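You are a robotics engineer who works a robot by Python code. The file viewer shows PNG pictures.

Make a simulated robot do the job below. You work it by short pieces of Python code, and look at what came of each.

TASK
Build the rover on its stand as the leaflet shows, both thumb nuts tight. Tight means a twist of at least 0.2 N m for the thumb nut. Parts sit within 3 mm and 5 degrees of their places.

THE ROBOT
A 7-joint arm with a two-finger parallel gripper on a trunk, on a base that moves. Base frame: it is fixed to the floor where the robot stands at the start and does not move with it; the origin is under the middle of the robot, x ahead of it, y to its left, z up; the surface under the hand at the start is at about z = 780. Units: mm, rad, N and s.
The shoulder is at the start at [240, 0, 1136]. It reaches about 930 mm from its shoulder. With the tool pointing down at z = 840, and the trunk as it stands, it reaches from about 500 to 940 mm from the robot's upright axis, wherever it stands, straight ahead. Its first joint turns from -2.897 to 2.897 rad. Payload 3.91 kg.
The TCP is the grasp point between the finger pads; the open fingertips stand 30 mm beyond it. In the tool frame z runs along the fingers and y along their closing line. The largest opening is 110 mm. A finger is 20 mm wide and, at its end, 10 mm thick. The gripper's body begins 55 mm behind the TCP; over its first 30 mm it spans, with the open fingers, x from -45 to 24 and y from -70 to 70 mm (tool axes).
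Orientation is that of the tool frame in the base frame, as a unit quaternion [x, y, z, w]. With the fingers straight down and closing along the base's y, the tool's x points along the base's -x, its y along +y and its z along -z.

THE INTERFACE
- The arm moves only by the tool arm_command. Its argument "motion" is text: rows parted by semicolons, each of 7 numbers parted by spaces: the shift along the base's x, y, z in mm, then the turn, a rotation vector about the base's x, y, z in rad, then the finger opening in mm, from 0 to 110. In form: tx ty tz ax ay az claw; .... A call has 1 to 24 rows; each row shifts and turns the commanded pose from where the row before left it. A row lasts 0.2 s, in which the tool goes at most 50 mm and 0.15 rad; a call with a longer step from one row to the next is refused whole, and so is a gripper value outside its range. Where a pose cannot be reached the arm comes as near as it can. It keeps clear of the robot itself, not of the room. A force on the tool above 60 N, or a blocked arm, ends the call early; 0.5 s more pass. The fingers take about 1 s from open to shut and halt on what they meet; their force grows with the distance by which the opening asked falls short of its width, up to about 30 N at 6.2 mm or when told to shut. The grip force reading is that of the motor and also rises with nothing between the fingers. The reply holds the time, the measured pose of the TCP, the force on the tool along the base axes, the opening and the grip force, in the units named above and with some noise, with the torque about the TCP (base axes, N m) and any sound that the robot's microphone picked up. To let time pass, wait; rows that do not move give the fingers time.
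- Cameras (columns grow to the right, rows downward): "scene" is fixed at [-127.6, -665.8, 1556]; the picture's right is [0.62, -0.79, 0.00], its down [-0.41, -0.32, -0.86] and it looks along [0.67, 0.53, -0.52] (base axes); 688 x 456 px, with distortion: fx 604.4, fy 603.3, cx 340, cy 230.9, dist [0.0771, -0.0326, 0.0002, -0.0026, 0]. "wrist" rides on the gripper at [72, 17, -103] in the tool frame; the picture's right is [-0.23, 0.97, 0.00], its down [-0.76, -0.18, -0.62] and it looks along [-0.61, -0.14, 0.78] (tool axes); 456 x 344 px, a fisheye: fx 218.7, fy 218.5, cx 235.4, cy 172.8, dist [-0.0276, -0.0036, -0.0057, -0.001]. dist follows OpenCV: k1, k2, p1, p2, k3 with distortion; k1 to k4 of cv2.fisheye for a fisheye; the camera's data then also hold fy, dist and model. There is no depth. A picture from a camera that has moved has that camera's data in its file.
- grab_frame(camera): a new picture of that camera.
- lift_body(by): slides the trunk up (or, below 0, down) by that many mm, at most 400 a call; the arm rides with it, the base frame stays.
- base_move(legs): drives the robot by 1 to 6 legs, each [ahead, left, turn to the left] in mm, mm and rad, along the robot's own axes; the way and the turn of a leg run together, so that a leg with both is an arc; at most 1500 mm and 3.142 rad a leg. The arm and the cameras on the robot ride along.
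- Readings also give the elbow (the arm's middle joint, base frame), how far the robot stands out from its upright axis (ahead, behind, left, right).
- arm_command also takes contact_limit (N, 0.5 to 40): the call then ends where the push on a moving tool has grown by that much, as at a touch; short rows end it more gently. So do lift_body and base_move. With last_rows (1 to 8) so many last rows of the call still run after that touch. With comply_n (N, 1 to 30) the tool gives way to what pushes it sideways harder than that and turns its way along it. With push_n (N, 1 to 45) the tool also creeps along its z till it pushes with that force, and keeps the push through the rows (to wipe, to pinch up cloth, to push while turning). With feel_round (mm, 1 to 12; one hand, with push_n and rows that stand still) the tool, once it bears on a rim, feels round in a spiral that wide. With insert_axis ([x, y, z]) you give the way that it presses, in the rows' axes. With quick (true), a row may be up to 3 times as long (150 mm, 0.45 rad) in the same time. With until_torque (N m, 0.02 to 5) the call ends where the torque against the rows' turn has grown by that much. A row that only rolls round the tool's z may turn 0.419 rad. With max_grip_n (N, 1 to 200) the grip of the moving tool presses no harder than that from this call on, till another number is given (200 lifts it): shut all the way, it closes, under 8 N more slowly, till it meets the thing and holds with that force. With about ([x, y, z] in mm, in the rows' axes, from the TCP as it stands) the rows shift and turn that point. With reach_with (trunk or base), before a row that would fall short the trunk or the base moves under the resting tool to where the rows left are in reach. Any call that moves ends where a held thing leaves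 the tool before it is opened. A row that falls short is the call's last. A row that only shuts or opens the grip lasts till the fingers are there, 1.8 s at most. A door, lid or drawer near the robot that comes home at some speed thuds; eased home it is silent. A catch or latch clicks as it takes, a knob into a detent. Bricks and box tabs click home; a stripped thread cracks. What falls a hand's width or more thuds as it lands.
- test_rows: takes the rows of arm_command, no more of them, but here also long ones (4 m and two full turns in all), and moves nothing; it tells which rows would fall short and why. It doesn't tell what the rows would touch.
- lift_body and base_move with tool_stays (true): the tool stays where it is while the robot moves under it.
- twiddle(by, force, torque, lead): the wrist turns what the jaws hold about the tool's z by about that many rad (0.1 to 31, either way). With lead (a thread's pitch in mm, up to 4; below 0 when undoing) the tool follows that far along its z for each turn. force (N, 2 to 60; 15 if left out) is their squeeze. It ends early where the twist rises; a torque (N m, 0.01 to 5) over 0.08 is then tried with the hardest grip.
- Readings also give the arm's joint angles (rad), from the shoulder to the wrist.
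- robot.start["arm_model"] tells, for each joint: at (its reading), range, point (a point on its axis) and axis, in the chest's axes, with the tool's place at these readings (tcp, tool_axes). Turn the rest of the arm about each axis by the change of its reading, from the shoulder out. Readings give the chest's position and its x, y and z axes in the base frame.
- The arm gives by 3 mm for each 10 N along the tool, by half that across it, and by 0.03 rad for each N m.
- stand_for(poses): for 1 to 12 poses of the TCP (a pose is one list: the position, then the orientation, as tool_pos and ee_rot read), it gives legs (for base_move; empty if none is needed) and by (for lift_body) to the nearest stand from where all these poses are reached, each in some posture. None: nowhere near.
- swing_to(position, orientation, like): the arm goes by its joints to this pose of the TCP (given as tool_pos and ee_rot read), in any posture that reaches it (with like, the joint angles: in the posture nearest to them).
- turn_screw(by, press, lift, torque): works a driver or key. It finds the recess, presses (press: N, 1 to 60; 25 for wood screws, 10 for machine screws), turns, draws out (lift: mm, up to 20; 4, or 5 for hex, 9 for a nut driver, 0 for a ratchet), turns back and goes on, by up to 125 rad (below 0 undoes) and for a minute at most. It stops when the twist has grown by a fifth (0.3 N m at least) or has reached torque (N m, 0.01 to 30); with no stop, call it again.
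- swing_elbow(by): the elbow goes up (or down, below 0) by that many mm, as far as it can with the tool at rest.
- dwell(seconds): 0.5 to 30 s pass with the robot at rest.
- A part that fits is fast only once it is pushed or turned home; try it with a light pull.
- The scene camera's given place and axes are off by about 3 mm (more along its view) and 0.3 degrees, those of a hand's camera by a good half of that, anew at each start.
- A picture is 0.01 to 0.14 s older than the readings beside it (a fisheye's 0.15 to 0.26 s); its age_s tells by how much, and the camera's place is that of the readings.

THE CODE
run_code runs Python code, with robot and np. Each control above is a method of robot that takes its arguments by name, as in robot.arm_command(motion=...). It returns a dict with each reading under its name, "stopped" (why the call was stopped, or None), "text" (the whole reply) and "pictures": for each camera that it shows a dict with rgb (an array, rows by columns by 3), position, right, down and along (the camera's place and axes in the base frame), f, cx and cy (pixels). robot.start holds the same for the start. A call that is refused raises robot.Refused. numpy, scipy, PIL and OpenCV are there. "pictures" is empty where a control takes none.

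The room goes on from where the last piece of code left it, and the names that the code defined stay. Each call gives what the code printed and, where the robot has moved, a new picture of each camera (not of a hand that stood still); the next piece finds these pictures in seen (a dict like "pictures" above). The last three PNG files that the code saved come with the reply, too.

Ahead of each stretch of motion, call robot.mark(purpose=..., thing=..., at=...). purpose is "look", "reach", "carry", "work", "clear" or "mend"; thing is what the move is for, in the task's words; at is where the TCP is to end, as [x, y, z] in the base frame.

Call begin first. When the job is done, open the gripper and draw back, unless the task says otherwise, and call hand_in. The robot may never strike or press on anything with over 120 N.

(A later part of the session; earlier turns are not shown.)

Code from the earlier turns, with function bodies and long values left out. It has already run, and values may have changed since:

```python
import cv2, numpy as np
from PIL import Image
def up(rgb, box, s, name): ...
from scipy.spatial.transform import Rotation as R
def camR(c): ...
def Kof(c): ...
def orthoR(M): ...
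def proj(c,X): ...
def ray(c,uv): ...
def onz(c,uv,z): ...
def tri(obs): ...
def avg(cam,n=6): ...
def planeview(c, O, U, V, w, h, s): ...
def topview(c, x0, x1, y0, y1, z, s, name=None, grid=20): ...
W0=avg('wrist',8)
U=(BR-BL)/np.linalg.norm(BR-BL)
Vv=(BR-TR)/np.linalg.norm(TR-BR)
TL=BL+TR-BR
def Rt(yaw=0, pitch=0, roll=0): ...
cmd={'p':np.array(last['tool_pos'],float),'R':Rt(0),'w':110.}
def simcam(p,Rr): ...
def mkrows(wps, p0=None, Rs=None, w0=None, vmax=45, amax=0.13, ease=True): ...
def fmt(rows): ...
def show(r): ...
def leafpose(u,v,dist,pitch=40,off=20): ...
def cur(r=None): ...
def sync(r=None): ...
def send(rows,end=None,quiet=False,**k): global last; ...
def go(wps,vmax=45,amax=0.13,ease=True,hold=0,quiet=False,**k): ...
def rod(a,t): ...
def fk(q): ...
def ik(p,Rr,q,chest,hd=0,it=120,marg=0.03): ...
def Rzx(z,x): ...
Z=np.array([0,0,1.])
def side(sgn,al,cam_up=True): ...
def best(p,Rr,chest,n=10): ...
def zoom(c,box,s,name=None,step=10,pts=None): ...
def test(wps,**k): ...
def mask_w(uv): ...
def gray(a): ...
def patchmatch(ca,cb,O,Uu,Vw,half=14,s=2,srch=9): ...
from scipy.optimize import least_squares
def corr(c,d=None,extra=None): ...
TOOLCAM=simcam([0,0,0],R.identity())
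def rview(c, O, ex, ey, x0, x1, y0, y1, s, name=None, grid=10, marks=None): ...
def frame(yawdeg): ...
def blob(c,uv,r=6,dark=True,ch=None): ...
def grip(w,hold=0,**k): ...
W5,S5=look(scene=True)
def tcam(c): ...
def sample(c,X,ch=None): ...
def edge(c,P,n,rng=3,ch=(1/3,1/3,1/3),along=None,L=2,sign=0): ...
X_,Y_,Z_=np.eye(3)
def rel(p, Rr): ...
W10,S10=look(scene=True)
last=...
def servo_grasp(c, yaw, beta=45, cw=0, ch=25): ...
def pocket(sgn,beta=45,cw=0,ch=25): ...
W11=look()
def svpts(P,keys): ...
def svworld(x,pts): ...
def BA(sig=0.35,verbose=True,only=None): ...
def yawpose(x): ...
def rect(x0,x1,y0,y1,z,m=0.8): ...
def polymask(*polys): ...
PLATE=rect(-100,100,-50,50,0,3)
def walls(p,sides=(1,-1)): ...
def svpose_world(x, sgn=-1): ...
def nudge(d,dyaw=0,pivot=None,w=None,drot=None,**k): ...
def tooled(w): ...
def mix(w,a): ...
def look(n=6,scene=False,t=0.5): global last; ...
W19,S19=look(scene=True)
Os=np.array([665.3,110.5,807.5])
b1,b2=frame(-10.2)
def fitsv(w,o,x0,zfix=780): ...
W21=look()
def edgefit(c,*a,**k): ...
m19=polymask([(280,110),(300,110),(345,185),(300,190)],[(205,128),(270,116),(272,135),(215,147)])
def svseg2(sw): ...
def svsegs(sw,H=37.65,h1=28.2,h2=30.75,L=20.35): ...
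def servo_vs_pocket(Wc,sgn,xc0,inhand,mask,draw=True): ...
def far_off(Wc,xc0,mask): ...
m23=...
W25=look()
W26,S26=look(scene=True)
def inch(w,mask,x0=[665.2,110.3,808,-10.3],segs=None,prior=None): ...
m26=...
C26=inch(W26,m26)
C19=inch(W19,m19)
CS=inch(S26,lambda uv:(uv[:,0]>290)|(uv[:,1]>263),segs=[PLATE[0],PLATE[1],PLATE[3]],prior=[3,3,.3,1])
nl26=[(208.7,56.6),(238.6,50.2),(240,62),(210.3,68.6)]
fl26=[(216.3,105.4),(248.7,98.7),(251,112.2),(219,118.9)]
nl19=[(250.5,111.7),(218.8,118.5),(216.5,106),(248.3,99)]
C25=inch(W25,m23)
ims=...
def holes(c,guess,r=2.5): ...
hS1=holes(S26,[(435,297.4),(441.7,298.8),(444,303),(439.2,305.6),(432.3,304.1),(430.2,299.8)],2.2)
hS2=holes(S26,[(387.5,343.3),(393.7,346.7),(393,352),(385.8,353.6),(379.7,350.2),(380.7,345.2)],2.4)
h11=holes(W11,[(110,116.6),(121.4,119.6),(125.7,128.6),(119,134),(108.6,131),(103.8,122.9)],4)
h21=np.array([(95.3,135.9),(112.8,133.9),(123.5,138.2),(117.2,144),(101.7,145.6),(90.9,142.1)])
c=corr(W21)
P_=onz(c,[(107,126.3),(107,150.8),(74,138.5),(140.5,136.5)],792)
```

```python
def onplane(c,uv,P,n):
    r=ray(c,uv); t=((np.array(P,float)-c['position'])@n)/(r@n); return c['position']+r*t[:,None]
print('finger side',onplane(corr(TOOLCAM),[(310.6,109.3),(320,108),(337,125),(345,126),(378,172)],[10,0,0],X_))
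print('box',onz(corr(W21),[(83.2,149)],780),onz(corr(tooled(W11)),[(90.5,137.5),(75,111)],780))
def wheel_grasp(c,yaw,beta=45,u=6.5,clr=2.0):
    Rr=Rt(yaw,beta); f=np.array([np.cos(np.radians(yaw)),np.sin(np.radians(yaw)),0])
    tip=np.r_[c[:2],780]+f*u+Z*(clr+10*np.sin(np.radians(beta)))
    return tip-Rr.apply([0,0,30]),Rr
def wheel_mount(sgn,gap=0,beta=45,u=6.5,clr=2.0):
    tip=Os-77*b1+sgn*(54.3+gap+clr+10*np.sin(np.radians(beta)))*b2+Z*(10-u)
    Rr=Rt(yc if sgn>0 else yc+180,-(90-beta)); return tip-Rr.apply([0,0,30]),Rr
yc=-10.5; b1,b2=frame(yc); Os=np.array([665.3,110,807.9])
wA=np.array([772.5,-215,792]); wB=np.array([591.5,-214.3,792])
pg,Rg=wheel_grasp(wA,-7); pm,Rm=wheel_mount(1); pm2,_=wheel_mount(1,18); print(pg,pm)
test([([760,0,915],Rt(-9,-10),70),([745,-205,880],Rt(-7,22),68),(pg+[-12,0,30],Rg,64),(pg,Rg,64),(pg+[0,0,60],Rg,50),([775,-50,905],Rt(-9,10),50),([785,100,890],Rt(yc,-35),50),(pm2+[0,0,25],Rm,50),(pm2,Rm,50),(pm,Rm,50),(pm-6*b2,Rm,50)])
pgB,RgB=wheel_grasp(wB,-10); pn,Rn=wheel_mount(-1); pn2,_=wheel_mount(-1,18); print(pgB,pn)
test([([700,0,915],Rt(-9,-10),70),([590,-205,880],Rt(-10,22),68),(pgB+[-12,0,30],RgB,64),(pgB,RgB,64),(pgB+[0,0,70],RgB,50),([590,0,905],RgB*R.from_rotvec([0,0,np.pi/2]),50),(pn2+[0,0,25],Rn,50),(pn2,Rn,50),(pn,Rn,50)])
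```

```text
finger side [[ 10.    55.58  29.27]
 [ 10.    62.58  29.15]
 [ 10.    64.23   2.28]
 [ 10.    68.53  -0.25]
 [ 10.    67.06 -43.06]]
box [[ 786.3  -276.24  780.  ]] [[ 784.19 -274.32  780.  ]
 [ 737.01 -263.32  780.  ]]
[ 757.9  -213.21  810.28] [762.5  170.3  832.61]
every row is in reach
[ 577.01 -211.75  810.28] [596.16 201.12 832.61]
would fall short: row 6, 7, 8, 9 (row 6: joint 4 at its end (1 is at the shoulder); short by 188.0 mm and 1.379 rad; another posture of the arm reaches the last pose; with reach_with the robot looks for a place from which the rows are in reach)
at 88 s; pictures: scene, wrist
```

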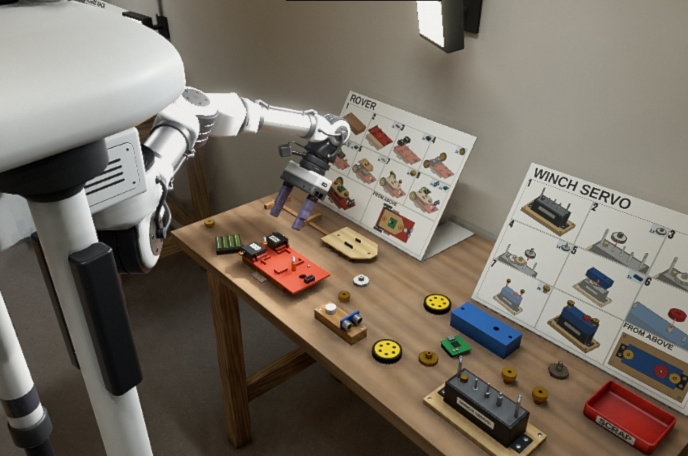

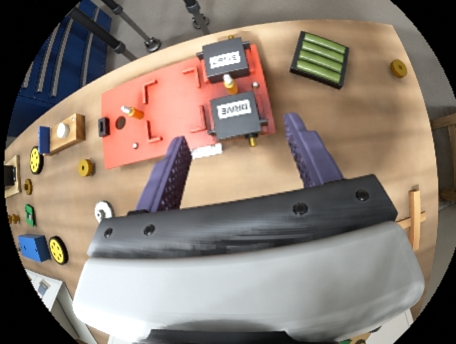

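```python
robot.mark(purpose='reach',thing='wheel',at=[float(v) for v in pg])
go([([762,20,905],Rt(-9,-12),68),([748,-205,868],Rt(-7,24),66)],vmax=42)
W27=look()
c=corr(W27); g=proj(c,P6:=onz(corr(tooled(W11)),h11,792)); h27=holes(W27,g,5)
PA=onz(c,h27,792); print(PA.mean(0),np.linalg.norm(PA-PA.mean(0),axis=1),last['joint angles'])
zoom(W27,(110,20,340,200),6,'a.png',10,h27);
```

```text
t 90.9 pos [746.3, -206.9, 870.6] rot [0.058, 0.976, -0.012, 0.209] F [0.8, 0.2, -0.3] T [0.03, 0.0, -0.01] w 66.2 g 0.1 | stopped: None
   > joints allow a turn about the tool's z of: [4.538, -2.618]
look at [746.4, -206.7, 870.6] [0.058, 0.976, -0.012, 0.209] F [0.9, 0.2, -0.4] T [0.01, 0.02, -0.01] w 66.2 cmd-err [-1.6 -1.7  2.6] [ 0.03 -0.18  0.21] elbow [576.6, 117.7, 1208.9]
[ 772.47 -216.63  792.  ] [13.93 14.08 14.   13.98 14.14 14.03] [-0.435, 1.815, 1.97, 1.908, -1.22, -1.042, -1.501]
at 91 s; pictures: scene, wrist, a.png
```

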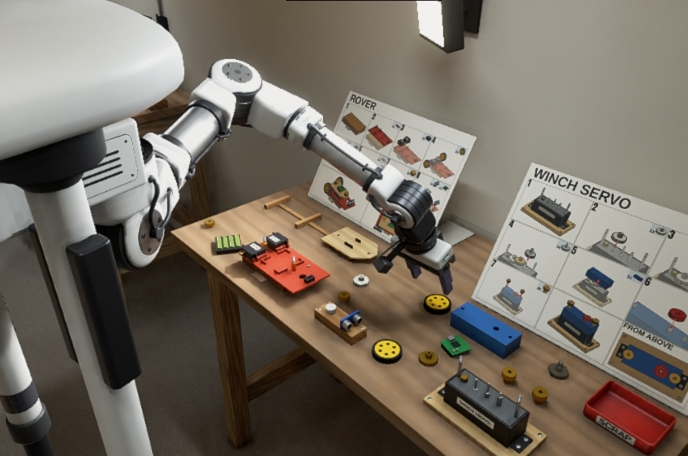

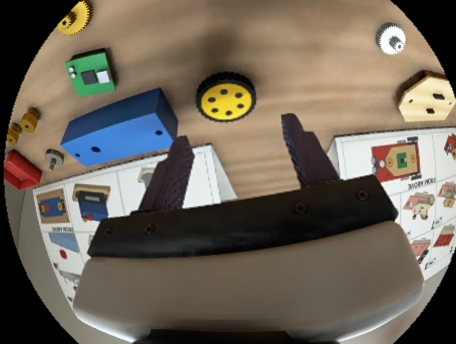

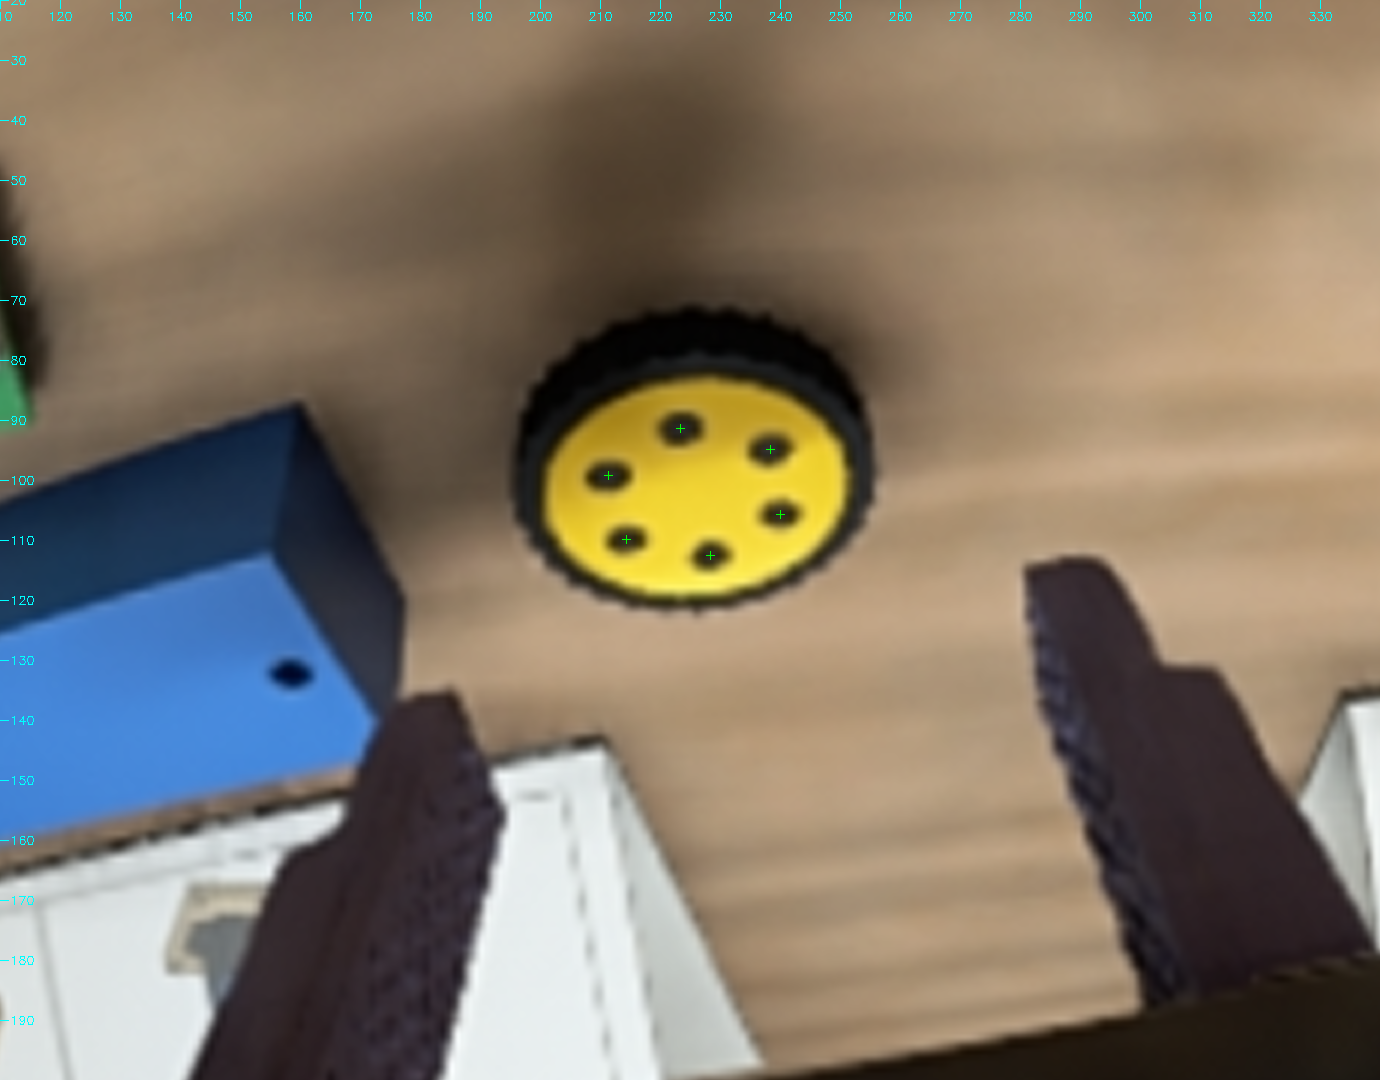

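```python
print('box corner',onz(c,[(160,87),(177.7,120)],780))
wA=np.array([772.5,-216.0,792]); pg,Rg=wheel_grasp(wA,-7)
go([(pg+[-8,1,26],Rt(-7,42),65),(pg+[-1,0,12],Rg,64)],vmax=18,amax=0.1,quiet=True)
pc,Rc=rel(pg+[0,0,4],Rg)
go([(pc,Rc,64)],vmax=3,contact_limit=4)
W28,S28=look(scene=True)
c=corr(W28); h28=holes(W28,proj(c,PA),3.5)
def wheelfit(c,uv,x0,rad=14.0,M0=None,tilt=0.003):
    # centre of the outer face from the six holes; M0: columns = wheel axes (z = outward)
    M0=np.eye(3) if M0 is None else M0
    P=onplane(c,uv,x0,M0[:,2]); q=(P-P.mean(0))@M0; a=np.arctan2(q[:,1],q[:,0]); k=np.round((a-a[0])/(np.pi/3))
    def f(x):
        an=x[3]+k*np.pi/3; M=M0@R.from_rotvec([x[4],x[5],0]).as_matrix()
        return np.r_[(proj(c,x[:3]+np.c_[rad*np.cos(an),rad*np.sin(an),0*an]@M.T)-uv).ravel()/.12,x[4:6]/tilt]
    s=least_squares(f,np.r_[P.mean(0),a[0],0,0]); cov=np.linalg.inv(s.jac.T@s.jac)
    print('wheel',s.x[:3],'tilt',np.degrees(s.x[4:]),'rms px %.2f'%(np.sqrt((s.fun[:-2]**2).mean())*.12),'sd',np.sqrt(np.diag(cov))[:3]); return s.x
wheelfit(corr(W27),h27,wA); xw=wheelfit(c,h28,wA)
print('tip',cur()[0]+cur()[1].apply([0,0,30]),'err',cur()[0]-pg)
zoom(W28,(150,70,320,190),8,'a.png',10,h28);
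```

```text
box corner [[ 736.52 -266.6   780.  ]
 [ 784.44 -275.48  780.  ]]
t 94.5 pos [758.8, -214.3, 816.0] rot [0.055, 0.923, -0.023, 0.38] F [0.3, -0.1, 0.4] T [0.02, -0.02, 0.02] w 64.2 g 0.1 | stopped: None
   > joints allow a turn about the tool's z of: [5.411, -2.443]
look at [758.9, -214.2, 816.0] [0.055, 0.923, -0.023, 0.38] F [0.1, -0.1, 0.1] T [-0.03, 0.0, 0.01] w 64.2 cmd-err [-0.19 -0.09  2.13] [-0.02  0.49  0.33] elbow [588.2, 106.0, 1155.5]
wheel [ 772.24 -216.56  792.25] tilt [-0.02  0.  ] rms px 0.05 sd [0.5  0.16 0.55]
wheel [ 770.82 -215.24  793.12] tilt [0.15 0.13] rms px 0.12 sd [0.44 0.11 0.15]
tip [ 779.87 -216.73  794.7 ] err [1.   0.01 5.72]
at 95 s; pictures: scene, wrist, a.png
```

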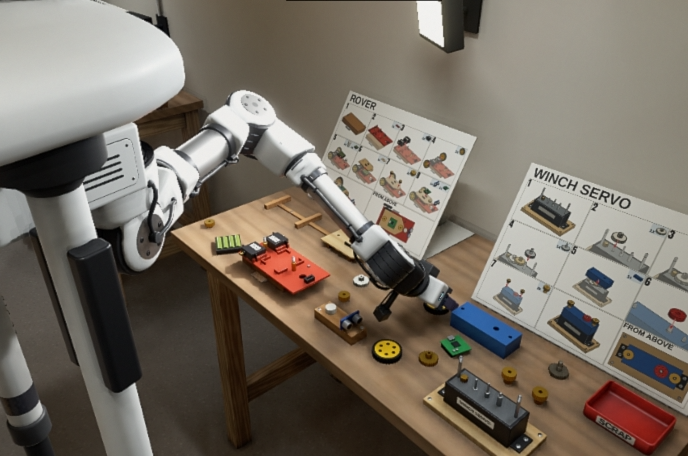

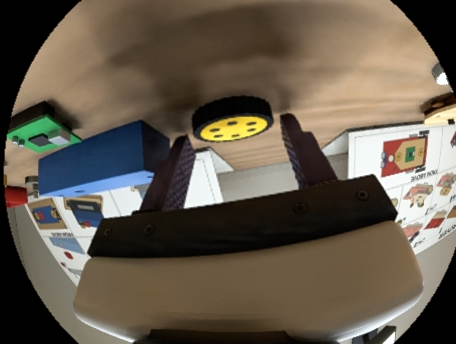

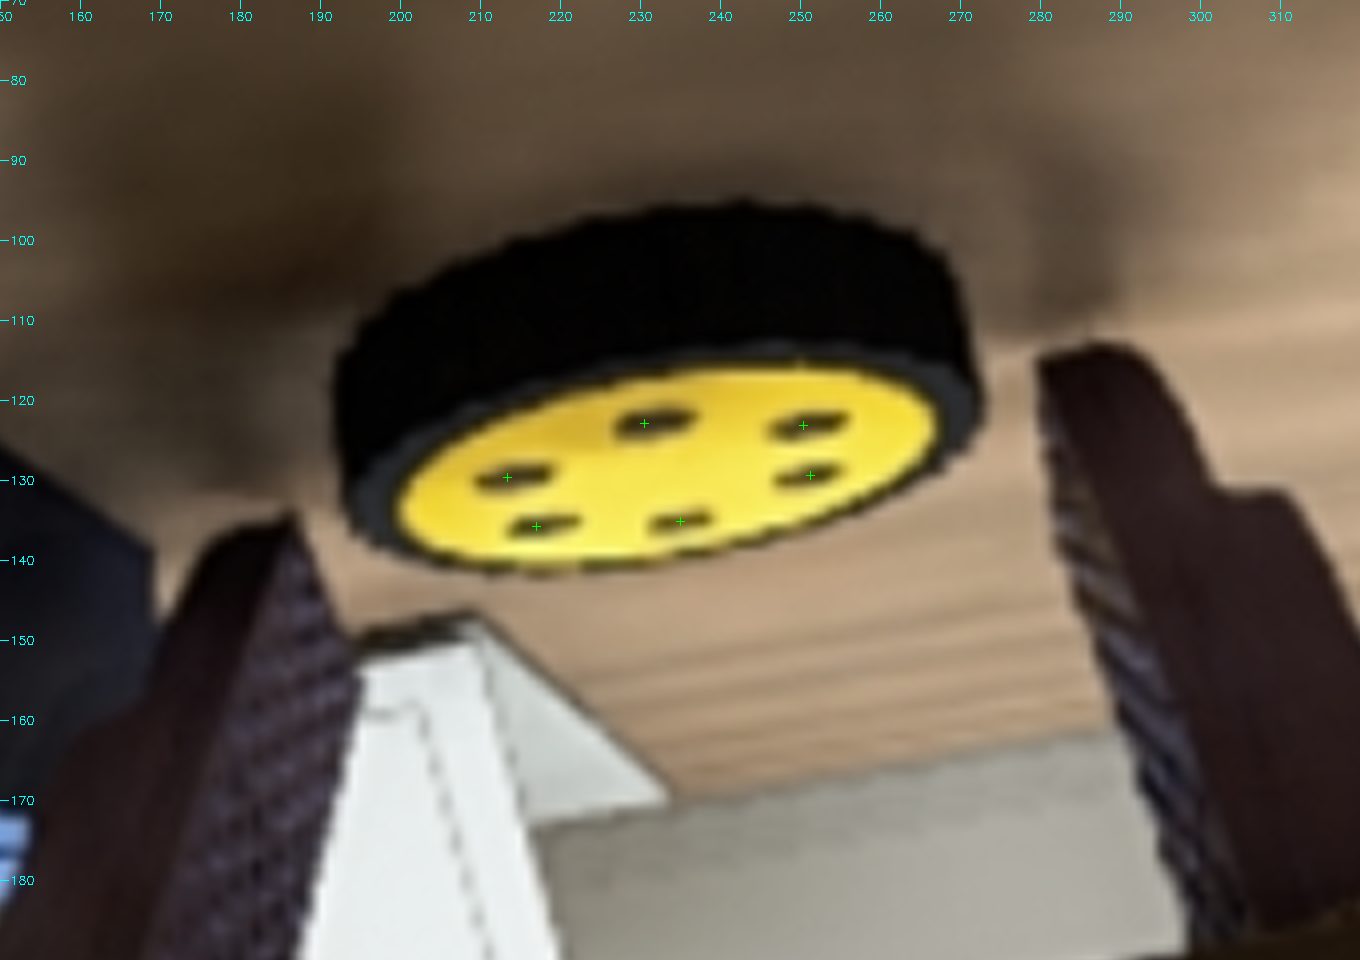

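```python
from scipy import ndimage as ndi
def holes2(w,guess):
    g=w['rgb'].astype(np.float32); g=(g[...,0]+g[...,1])/2; out=[]
    for u,v in guess:
        u0,v0=int(round(u))-10,int(round(v))-7; a=g[v0:v0+15,u0:u0+21]
        bg=np.percentile(a,70); lab,n=ndi.label(a<0.78*bg); k=lab[7,10]
        if k==0:
            jj,ii=np.unravel_index(a[5:10,8:13].argmin(),(5,5)); k=lab[5+jj,8+ii]
        m=ndi.binary_dilation(lab==k)&((lab==k)|(lab==0)); wt=np.clip(0.9*bg-a,0,None)*m; j,i=np.mgrid[:15,:21]
        out.append((u0+(wt*i).sum()/wt.sum(),v0+(wt*j).sum()/wt.sum()))
    return np.array(out)
h27=holes2(W27,h27); h28=holes2(W28,h28); print(h28)
wheelfit(corr(W27),h27,wA); xw=wheelfit(corr(W28),h28,wA)
pg,Rg=wheel_grasp(xw[:3],-7); pg[2]+=0.6*(xw[2]-792); print(pg,pg-cur()[0])
pc,Rc=rel(pg,Rg)
go([(pc,Rc,62)],vmax=2,contact_limit=4,ease=False)
```

```text
[[231.57 122.68]
 [250.97 123.12]
 [251.1  129.45]
 [234.99 135.25]
 [217.57 135.72]
 [214.23 129.57]]
wheel [ 771.93 -216.47  792.53] tilt [-0.05 -0.02] rms px 0.09 sd [0.5  0.16 0.55]
wheel [ 772.67 -215.35  792.53] tilt [-0.05  0.06] rms px 0.07 sd [0.45 0.11 0.16]
[ 758.06 -213.55  810.6 ] [-0.84  0.65 -5.4 ]
t 96.3 pos [759.0, -214.6, 810.7] rot [0.058, 0.92, -0.024, 0.386] F [0.2, -0.3, -0.4] T [-0.02, 0.04, 0.0] w 62.6 g 0.1 | stopped: None
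   > joints allow a turn about the tool's z of: [5.411, -2.443]
at 96 s; pictures: scene, wrist
```

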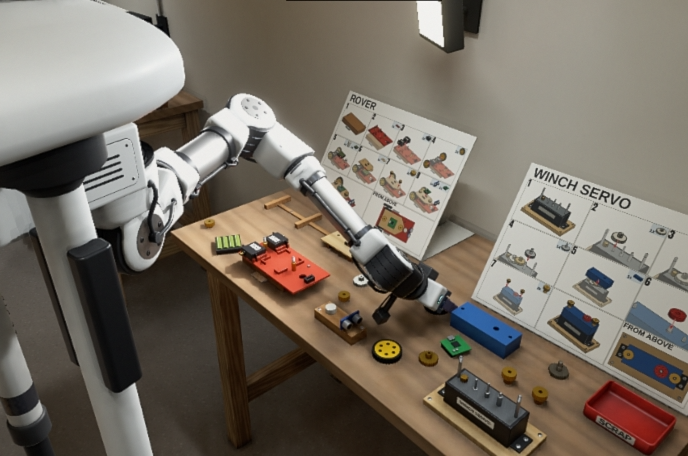

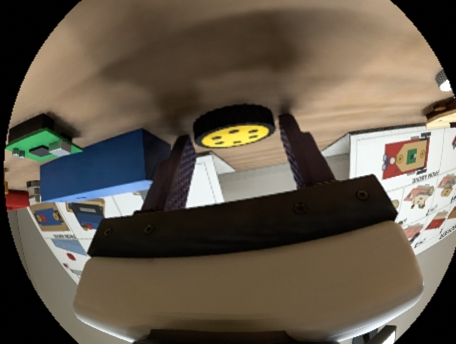

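```python
grip(44)
W29=look(n=10)
PA=onz(corr(W28),h28,xw[2]); h29=holes2(W29,proj(corr(W29),PA))
xw=wheelfit(corr(W29),h29,xw[:3],tilt=0.002)
tp,tR=W29['tp'],W29['tR']; WC=tR.inv().apply(xw[:3]-tp); WN=tR.inv().apply(Z); print('outer face centre in tool',WC,'outward axis',WN)
zoom(W29,(170,85,300,175),10,'a.png',10,h29);
```

```text
t 97.1 pos [759.0, -214.5, 810.5] rot [0.058, 0.92, -0.024, 0.386] F [-0.5, 0.4, 0.7] T [0.0, -0.01, 0.0] w 54.6 g 29.7 | stopped: None
   > mean force: [0.08, 0.29, 0.08]
   > joints allow a turn about the tool's z of: [5.411, -2.443]
look at [759.0, -214.5, 810.6] [0.058, 0.92, -0.024, 0.386] F [-0.5, 0.5, -0.1] T [-0.03, 0.01, 0.0] w 54.6 cmd-err [ 0.74 -1.03  2.13] [-0.05 -0.03  0.13] elbow [585.9, 106.8, 1150.1]
wheel [ 773.07 -216.13  793.3 ] tilt [-0.1  -0.71] rms px 0.84 sd [0.44 0.12 0.13]
outer face centre in tool [ 2.42  0.14 22.23] outward axis [-0.71  0.   -0.7 ]
at 98 s; pictures: scene, wrist, a.png
```

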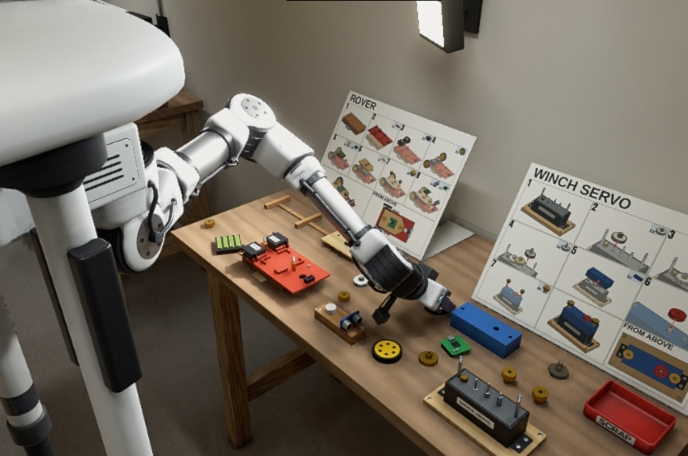

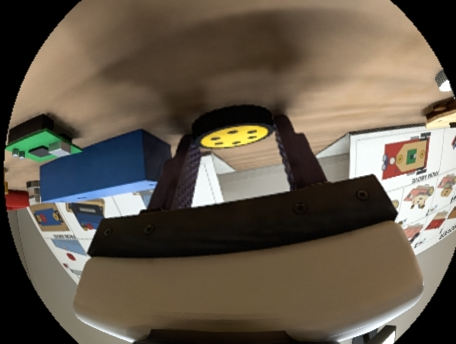

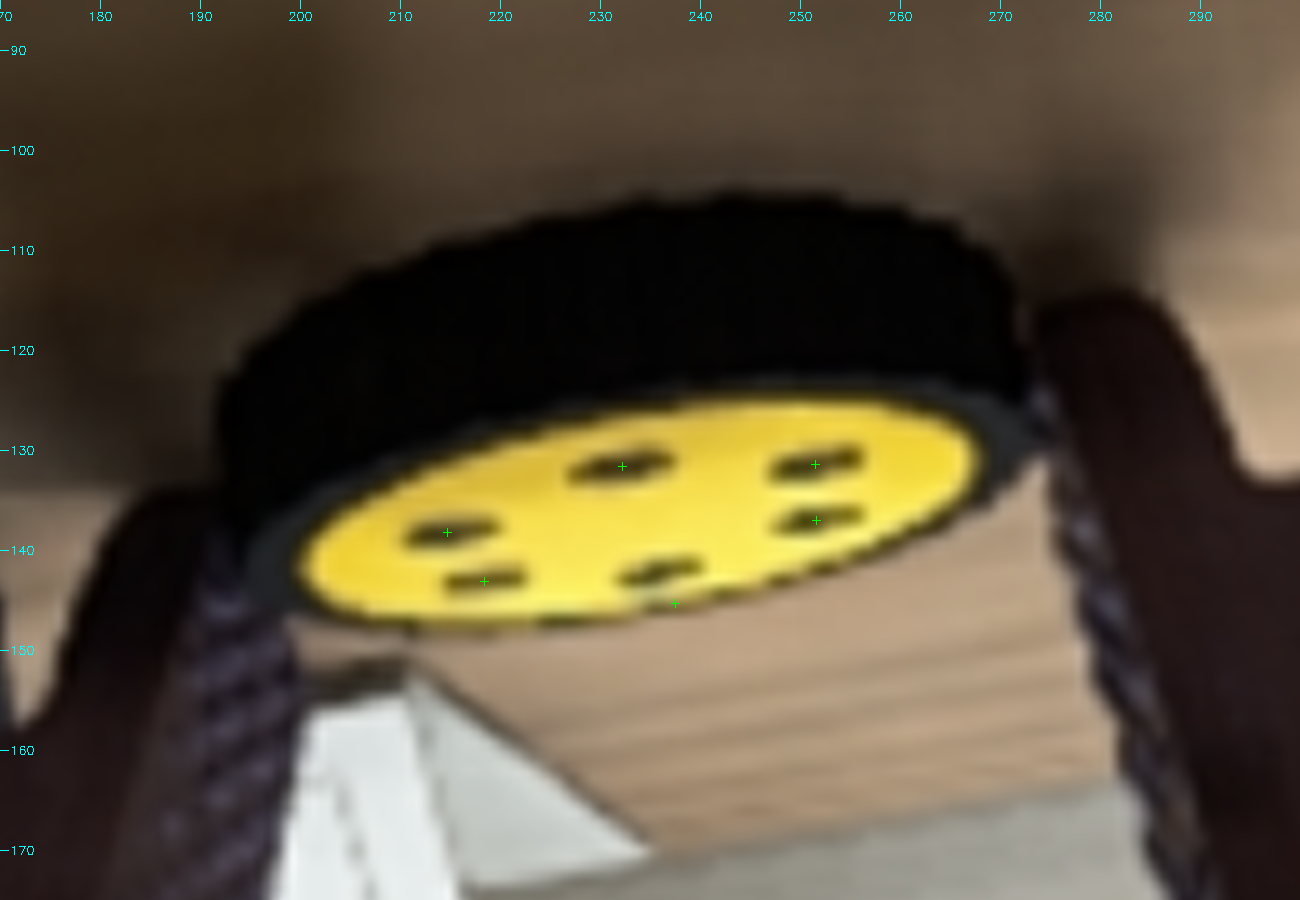

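```python
def holes3(w,guess,a=7.0,b=2.7,ang=-11):
    g=w['rgb'].astype(np.float32); g=(g[...,0]+g[...,1])/2; out=[]; ca,sa=np.cos(np.radians(ang)),np.sin(np.radians(ang))
    S,T=np.meshgrid(np.arange(-a,a+.01,.25),np.arange(-b,b+.01,.25)); m=(S/a)**2+(T/b)**2<=1
    for u,v in guess:
        for it in range(6):
            Uu=(u+S*ca-T*sa).astype(np.float32); Vw=(v+S*sa+T*ca).astype(np.float32); A=cv2.remap(g,Uu,Vw,cv2.INTER_LINEAR)
            bg=np.percentile(A[m],80); wt=np.clip(0.85*bg-A,0,None)*m; u,v=(wt*Uu).sum()/wt.sum(),(wt*Vw).sum()/wt.sum()
        out.append((u,v))
    return np.array(out)
h29[3]=(235.8,142.1); h29=holes3(W29,h29); print(h29)
xw=wheelfit(corr(W29),h29,xw[:3],tilt=0.002)
WC=tR.inv().apply(xw[:3]-tp); print(WC)
def wheel_pose(sgn,gap,WC,WN,dz=0):
    # tool pose that stands the held wheel on the shaft's line, its inner face gap mm outside its place
    Rr=Rt(yc if sgn>0 else yc+180,-45); n=Rr.apply(WN); ax=np.cross(n,sgn*b2); Rr=R.from_rotvec(ax)*Rr
    return Os-77*b1+sgn*(66.3+gap)*b2+Z*(10+dz)-Rr.apply(WC),Rr
pm2,Rm=wheel_pose(1,18,WC,WN); pm,_=wheel_pose(1,0,WC,WN); print(pm2,pm)
robot.mark(purpose='carry',thing='wheel',at=[float(v) for v in pm])
p0=cmd['p']
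wps=[(p0+[-4,4,45],Rt(-7,42),None),([772,-90,895],Rt(-9,12),None),([785,90,885],Rt(yc,-36),None),(pm2+[2,-8,28],Rm,None),(pm2+[0,0,8],Rm,None)]
go(wps,vmax=38,amax=0.12)
pc,Rc=rel(pm2,Rm); go([(pc,Rc,None)],vmax=3,contact_limit=4,ease=False)
W30,S30=look(n=10,scene=True); print(last['joint angles'])
zoom(W30,(150,20,320,180),7,'a.png',10);
zoom(S30,(240,200,330,280),12,'b.png',10);
```

```text
[[232.19 131.61]
 [251.52 131.41]
 [251.53 136.96]
 [235.75 142.63]
 [218.36 143.06]
 [214.64 138.23]]
wheel [ 774.24 -216.59  792.62] tilt [-0.05 -0.05] rms px 0.13 sd [0.45 0.12 0.14]
[ 2.05 -0.18 23.58]
[779.93 167.23 833.28] [762.23 170.51 833.28]
t 101.5 pos [780.7, 167.7, 844.0] rot [0.085, 0.922, 0.035, -0.376] F [-1.0, 0.2, -0.4] T [-0.01, 0.01, 0.02] w 54.5 g 30.0 | stopped: None
   > joints allow a turn about the tool's z of: [2.793, -3.142]
t 102.7 pos [778.7, 165.7, 832.2] rot [0.086, 0.92, 0.04, -0.38] F [0.1, -1.0, -0.5] T [0.0, -0.04, -0.04] w 54.5 g 30.3 | stopped: None
   > joints allow a turn about the tool's z of: [2.793, -3.142]
look at [778.6, 165.9, 831.8] [0.086, 0.92, 0.04, -0.38] F [0.1, -0.8, -0.6] T [0.01, -0.03, 0.0] w 54.5 cmd-err [-0.56 -0.87  1.23] [ 0.56  0.25 -0.35] elbow [578.2, 122.7, 1090.3]
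[-0.426, 1.482, 2.152, 0.527, -1.927, -1.984, 0.148]
at 103 s; pictures: scene, wrist, a.png, b.png
```

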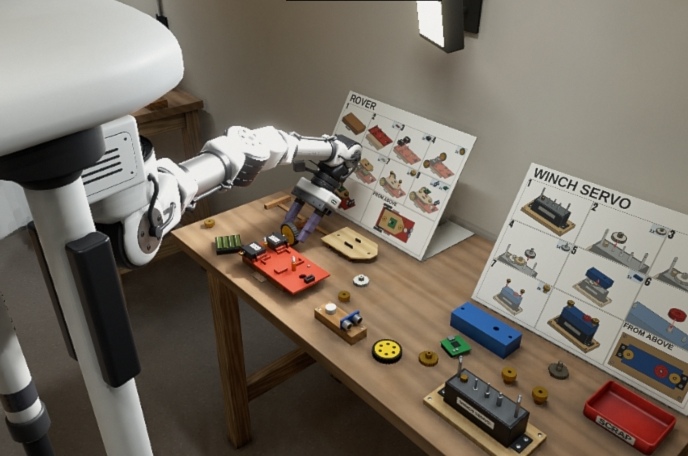

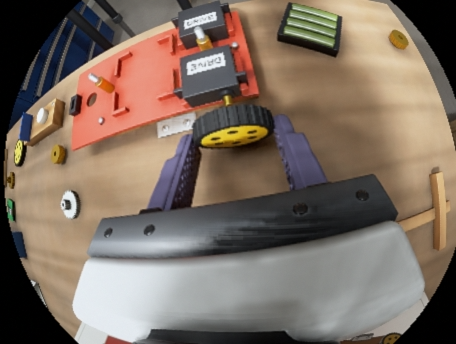

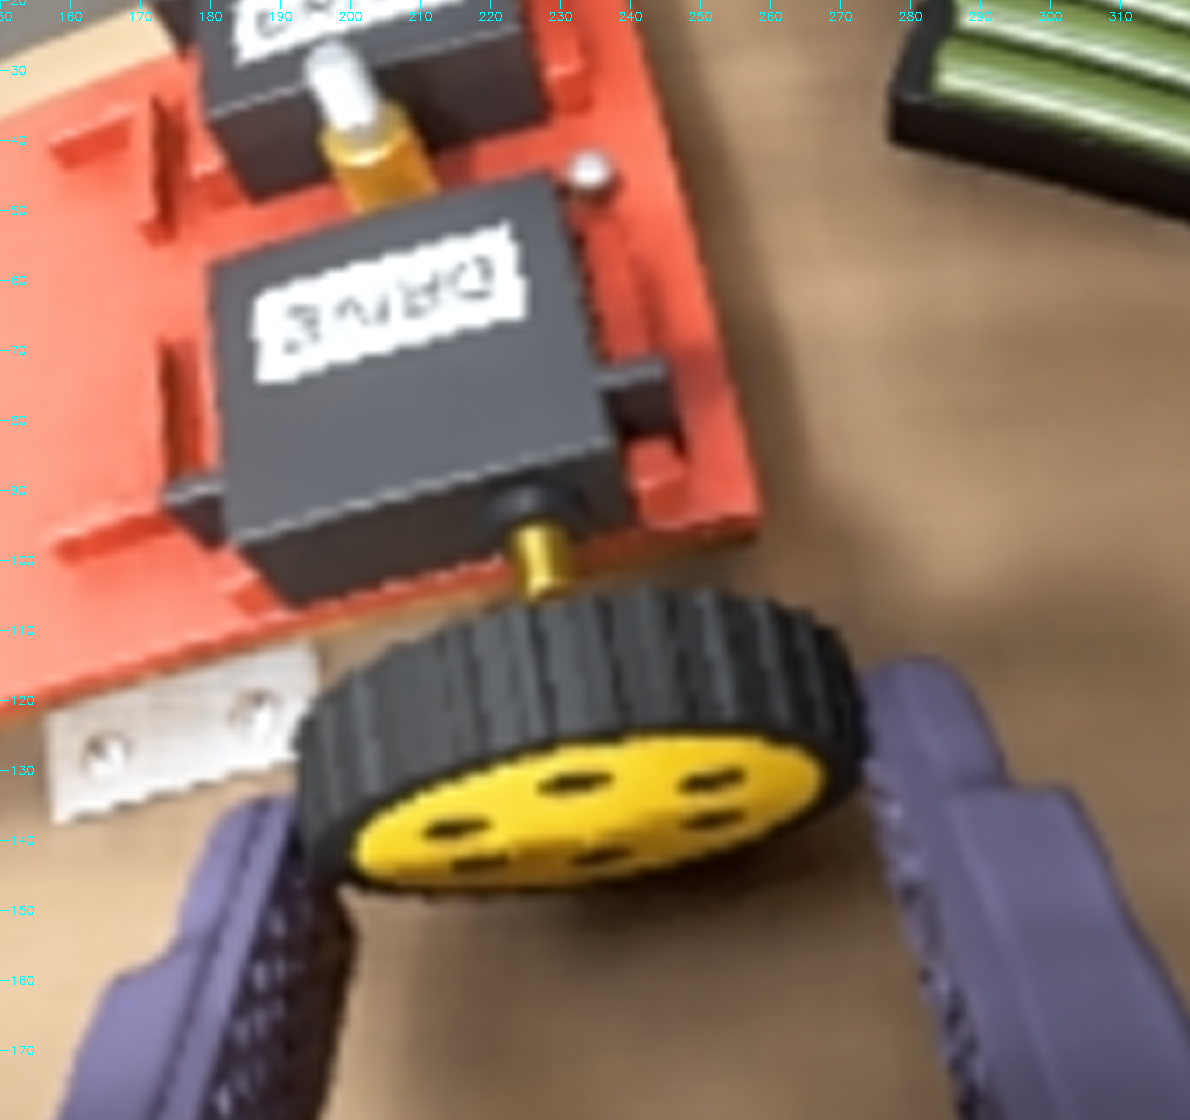

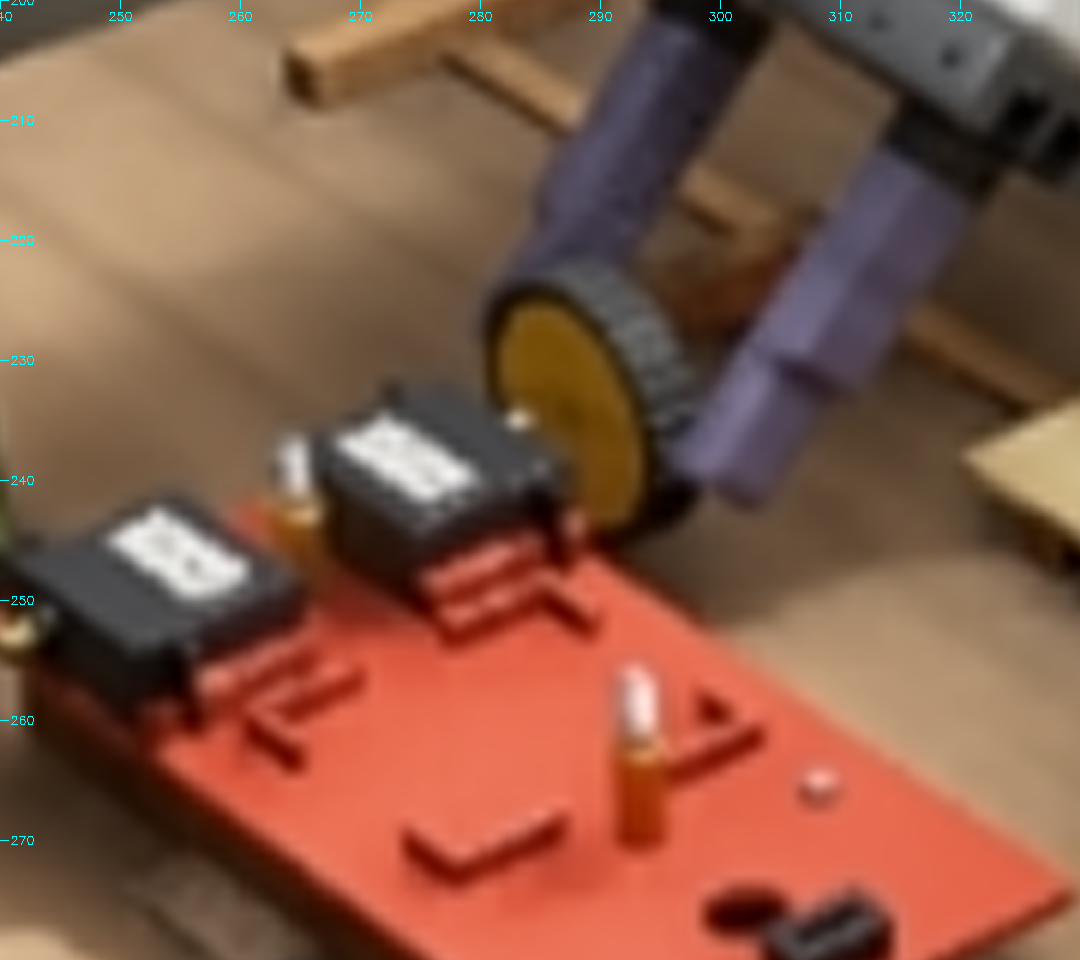

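```python
m30=polymask([(145,215),(178,135),(190,110),(250,100),(290,110),(330,190),(280,200),(196,215)],[(172,0),(235,0),(246,100),(190,112),(172,95)])
C30=inch(W30,m30); print(C30['xc'])
h30=holes3(W30,h29); print((h30-h29).round(2).tolist())
def wheel_in_chassis(Cc,w,h,sgn,WN):
    t,M=yawpose(Cc['xc']); n=M.T@w['tR'].apply(WN); M0=Rzx(n,[1,0,0]).as_matrix()
    x=wheelfit(Cc,h,M.T@(w['tp']+w['tR'].apply(WC)-t),M0=M0,tilt=0.004); print('  axis',n.round(4).tolist(),' by the grip:',M.T@(w['tp']+w['tR'].apply(WC)-t)); return x[:3],n
cw,n=wheel_in_chassis(C30,W30,h30,1,WN)
print('shaft',onz(C30,[(227.0,98),(227.6,103)],10),onz(C26,[(252,139),(252.6,144.5)],10),onz(C25,[(254,158),(254.9,164)],10))
def circ(cx,cy,cz,r,a0=0,a1=360,n=24):
    an=np.radians(np.linspace(a0,a1,n+1)); P=np.c_[cx+r*np.cos(an),cy+0*an,cz+r*np.sin(an)]; return list(zip(P[:-1],P[1:]))
CS=inch(S30,lambda uv:(uv[:,0]>292)|(uv[:,1]>263),segs=[PLATE[0],PLATE[1],PLATE[3]],prior=[3,3,.3,1]); print(CS['xc'])
Pq=onplane(C30,[(200.6,142),(267.7,130.5)],cw,Y_); print('yellow radius',np.linalg.norm(Pq-cw,axis=1))
xs=edgefit(CS,circ(0,0,0,23.5,-50,190),[cw[0],cw[1]-12,cw[2]],lambda x:(np.array(x[:3]),np.eye(3)),prior=[.3,3,3],rng=1.5,draw=((265,212,310,252),22,'a.png'),minc=3)
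print('label centres by scene',onz(CS,[(273.9,238.4)],20.3),onplane(CS,[(273.9,238.4)],[-67,0,0],X_))
```

```text
[664.61 109.46 808.97 -10.87]
[[-0.05999999865889549, 0.2199999988079071], [0.28999999165534973, 0.1899999976158142], [0.28999999165534973, 0.36000001430511475], [1.8700000047683716, 4.25], [-1.309999942779541, 4.110000133514404], [0.11999999731779099, 0.2199999988079071]]
wheel [-77.5   85.91  13.16] tilt [ 3.14 -1.86] rms px 1.03 sd [0.06 0.13 0.43]
  axis [-0.0006, 1.0, -0.0079]  by the grip: [-76.88  83.2    7.58]
shaft [[-76.99  53.78  10.  ]
 [-76.81  57.82  10.  ]] [[-77.51  53.63  10.  ]
 [-77.17  58.62  10.  ]] [[-77.21  55.34  10.  ]
 [-77.11  59.57  10.  ]]
[664.67 109.49 808.03 -10.67]
yellow radius [22.18 22.73]
fit [-77.5   71.89  12.13] n 48 med|e| 0.25 per edge [-0.7, -0.2, 0.1, 0.3, 0.4, 0.7, 0.9, 1.1, -0.2, -0.3, -0.1, 0.0, 0.0, -0.0, 0.0, 0.1, 0.1, -0.1, -0.8, -0.0, 0.9, 0.6, 0.2, -0.2]
label centres by scene [[-67.8   26.03  20.3 ]] [[-67.    25.49  20.89]]
at 103 s; pictures: a.png
```

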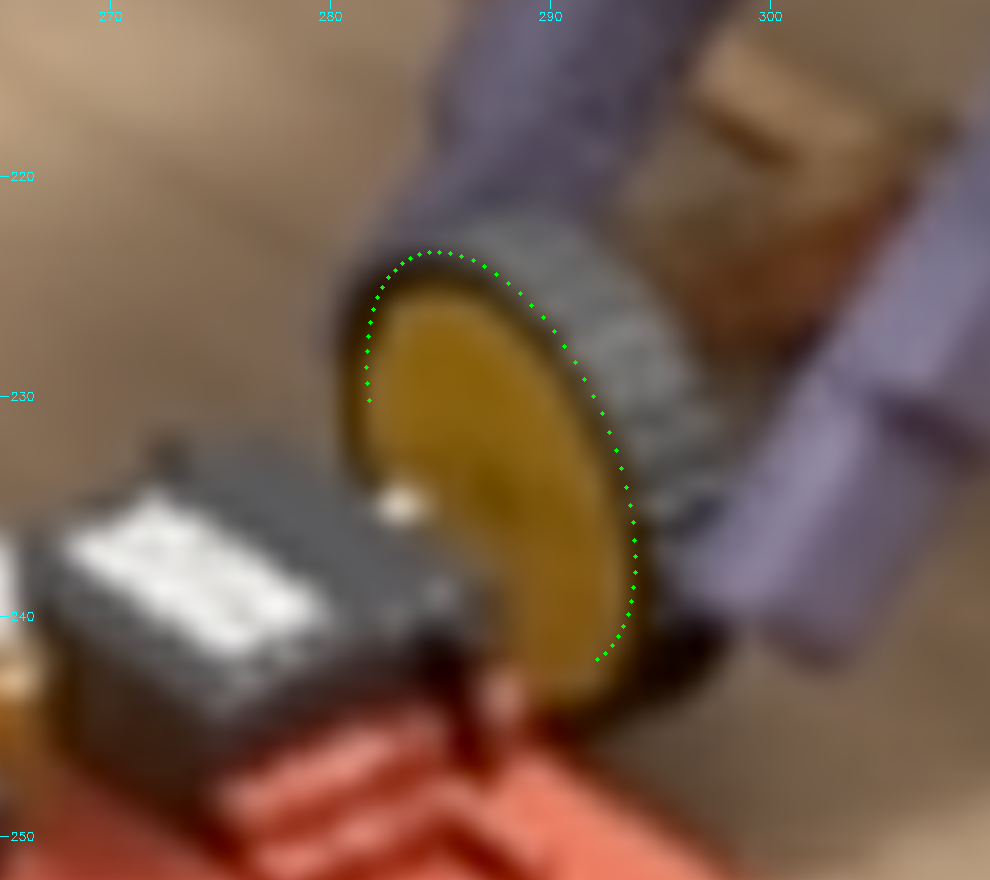

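```python
h30[3:5]=h29[3:5]+[0.15,0.25]
cw,n=wheel_in_chassis(C30,W30,h30,1,WN)
print('hub by scene',onplane(CS,[(287.4,234.6)],[-77,0,0],X_))
xs=edgefit(CS,circ(0,0,0,22.5,-65,185),[-77,71.3,7.6],lambda x:(np.array(x[:3]),np.eye(3)),prior=[.3,3,3],rng=1.0,draw=((265,212,310,252),22,'a.png'),minc=3)
```

```text
wheel [-77.02  83.56   8.14] tilt [ 0.22 -0.  ] rms px 0.11 sd [0.06 0.14 0.46]
  axis [-0.0006, 1.0, -0.0079]  by the grip: [-76.88  83.2    7.58]
hub by scene [[-77.    70.44   8.41]]
fit [-76.99  70.83   8.41] n 48 med|e| 0.08 per edge [-0.1, -0.1, -0.1, -0.1, -0.1, -0.1, -0.0, 0.0, 0.1, 0.1, 0.1, -0.1, -0.2, -0.1, -0.1, -0.1, -0.0, -0.0, -0.1, -0.1, -0.0, -0.0, -0.2, -0.3]
at 103 s; pictures: a.png
```

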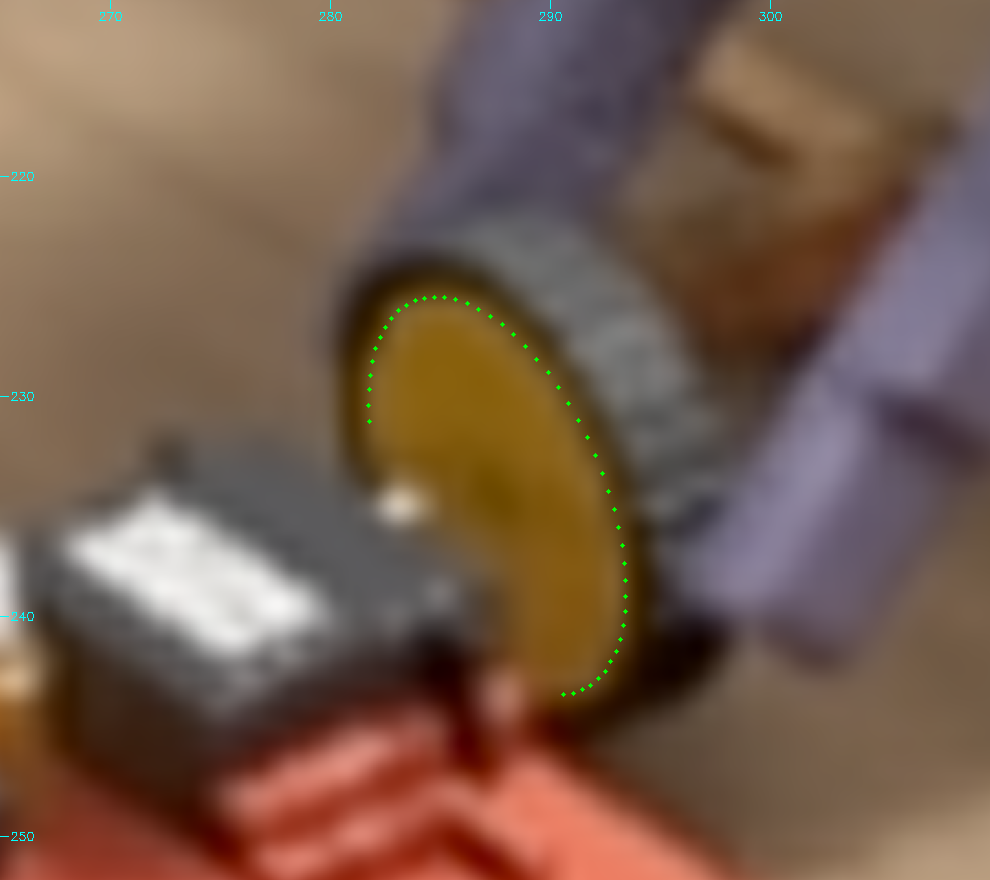

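```python
t,M=yawpose(C30['xc']); AX=M[:,1].copy()
WC=W30['tR'].inv().apply(M@cw+t-W30['tp'])*0.6+0.4*WC; print(WC)
nudge(M@[0,-9.0,2.2],vmax=3,contact_limit=4,ease=False)
W31,S31=look(n=10,scene=True)
m31=polymask([(145,215),(178,135),(190,110),(250,100),(290,110),(330,190),(280,200),(196,215)],[(172,0),(238,0),(250,112),(190,122),(172,105)])
C31=inch(W31,m31); t,M=yawpose(C31['xc']); print(C31['xc'],'wheel',M.T@(W31['tp']+W31['tR'].apply(WC)-t),M.T@W31['tR'].apply(WN))
xs=edgefit(inch(S31,lambda uv:(uv[:,0]>292)|(uv[:,1]>263),segs=[PLATE[0],PLATE[1],PLATE[3]],prior=[3,3,.3,1]),circ(0,0,0,22.5,-40,170),[-77,62.3,10.4],lambda x:(np.array(x[:3]),np.eye(3)),prior=[.3,3,3],rng=1.0,draw=((265,212,310,252),22,'a.png'),minc=3)
```

```text
[ 2.13 -0.09 23.19]
t 104.4 pos [770.3, 168.3, 834.1] rot [0.086, 0.921, 0.04, -0.379] F [-1.0, 0.4, -0.3] T [-0.03, -0.01, 0.0] w 54.5 g 29.7 | stopped: None
   > joints allow a turn about the tool's z of: [2.793, -3.142]
look at [770.5, 168.2, 834.1] [0.086, 0.92, 0.04, -0.38] F [-0.7, 0.2, 0.1] T [-0.01, -0.02, 0.01] w 54.5 cmd-err [ 0.18 -0.26  1.33] [ 0.56  0.25 -0.35] elbow [572.0, 141.1, 1098.0]
[665.68 110.21 808.66 -10.88] wheel [-76.77  74.11  10.53] [-0.    1.   -0.01]
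fit [-77.01  64.01  13.01] n 48 med|e| 0.22 per edge [-0.1, 0.2, 0.3, 0.5, 0.4, -0.3, -0.5, -0.2, -0.0, -0.0, 0.0, -0.0, 0.0, -0.0, -0.1, -0.2, -0.2, 0.7, 0.7, 0.6, 0.5, 0.2, -0.2, -0.5]
at 105 s; pictures: scene, wrist, a.png
```

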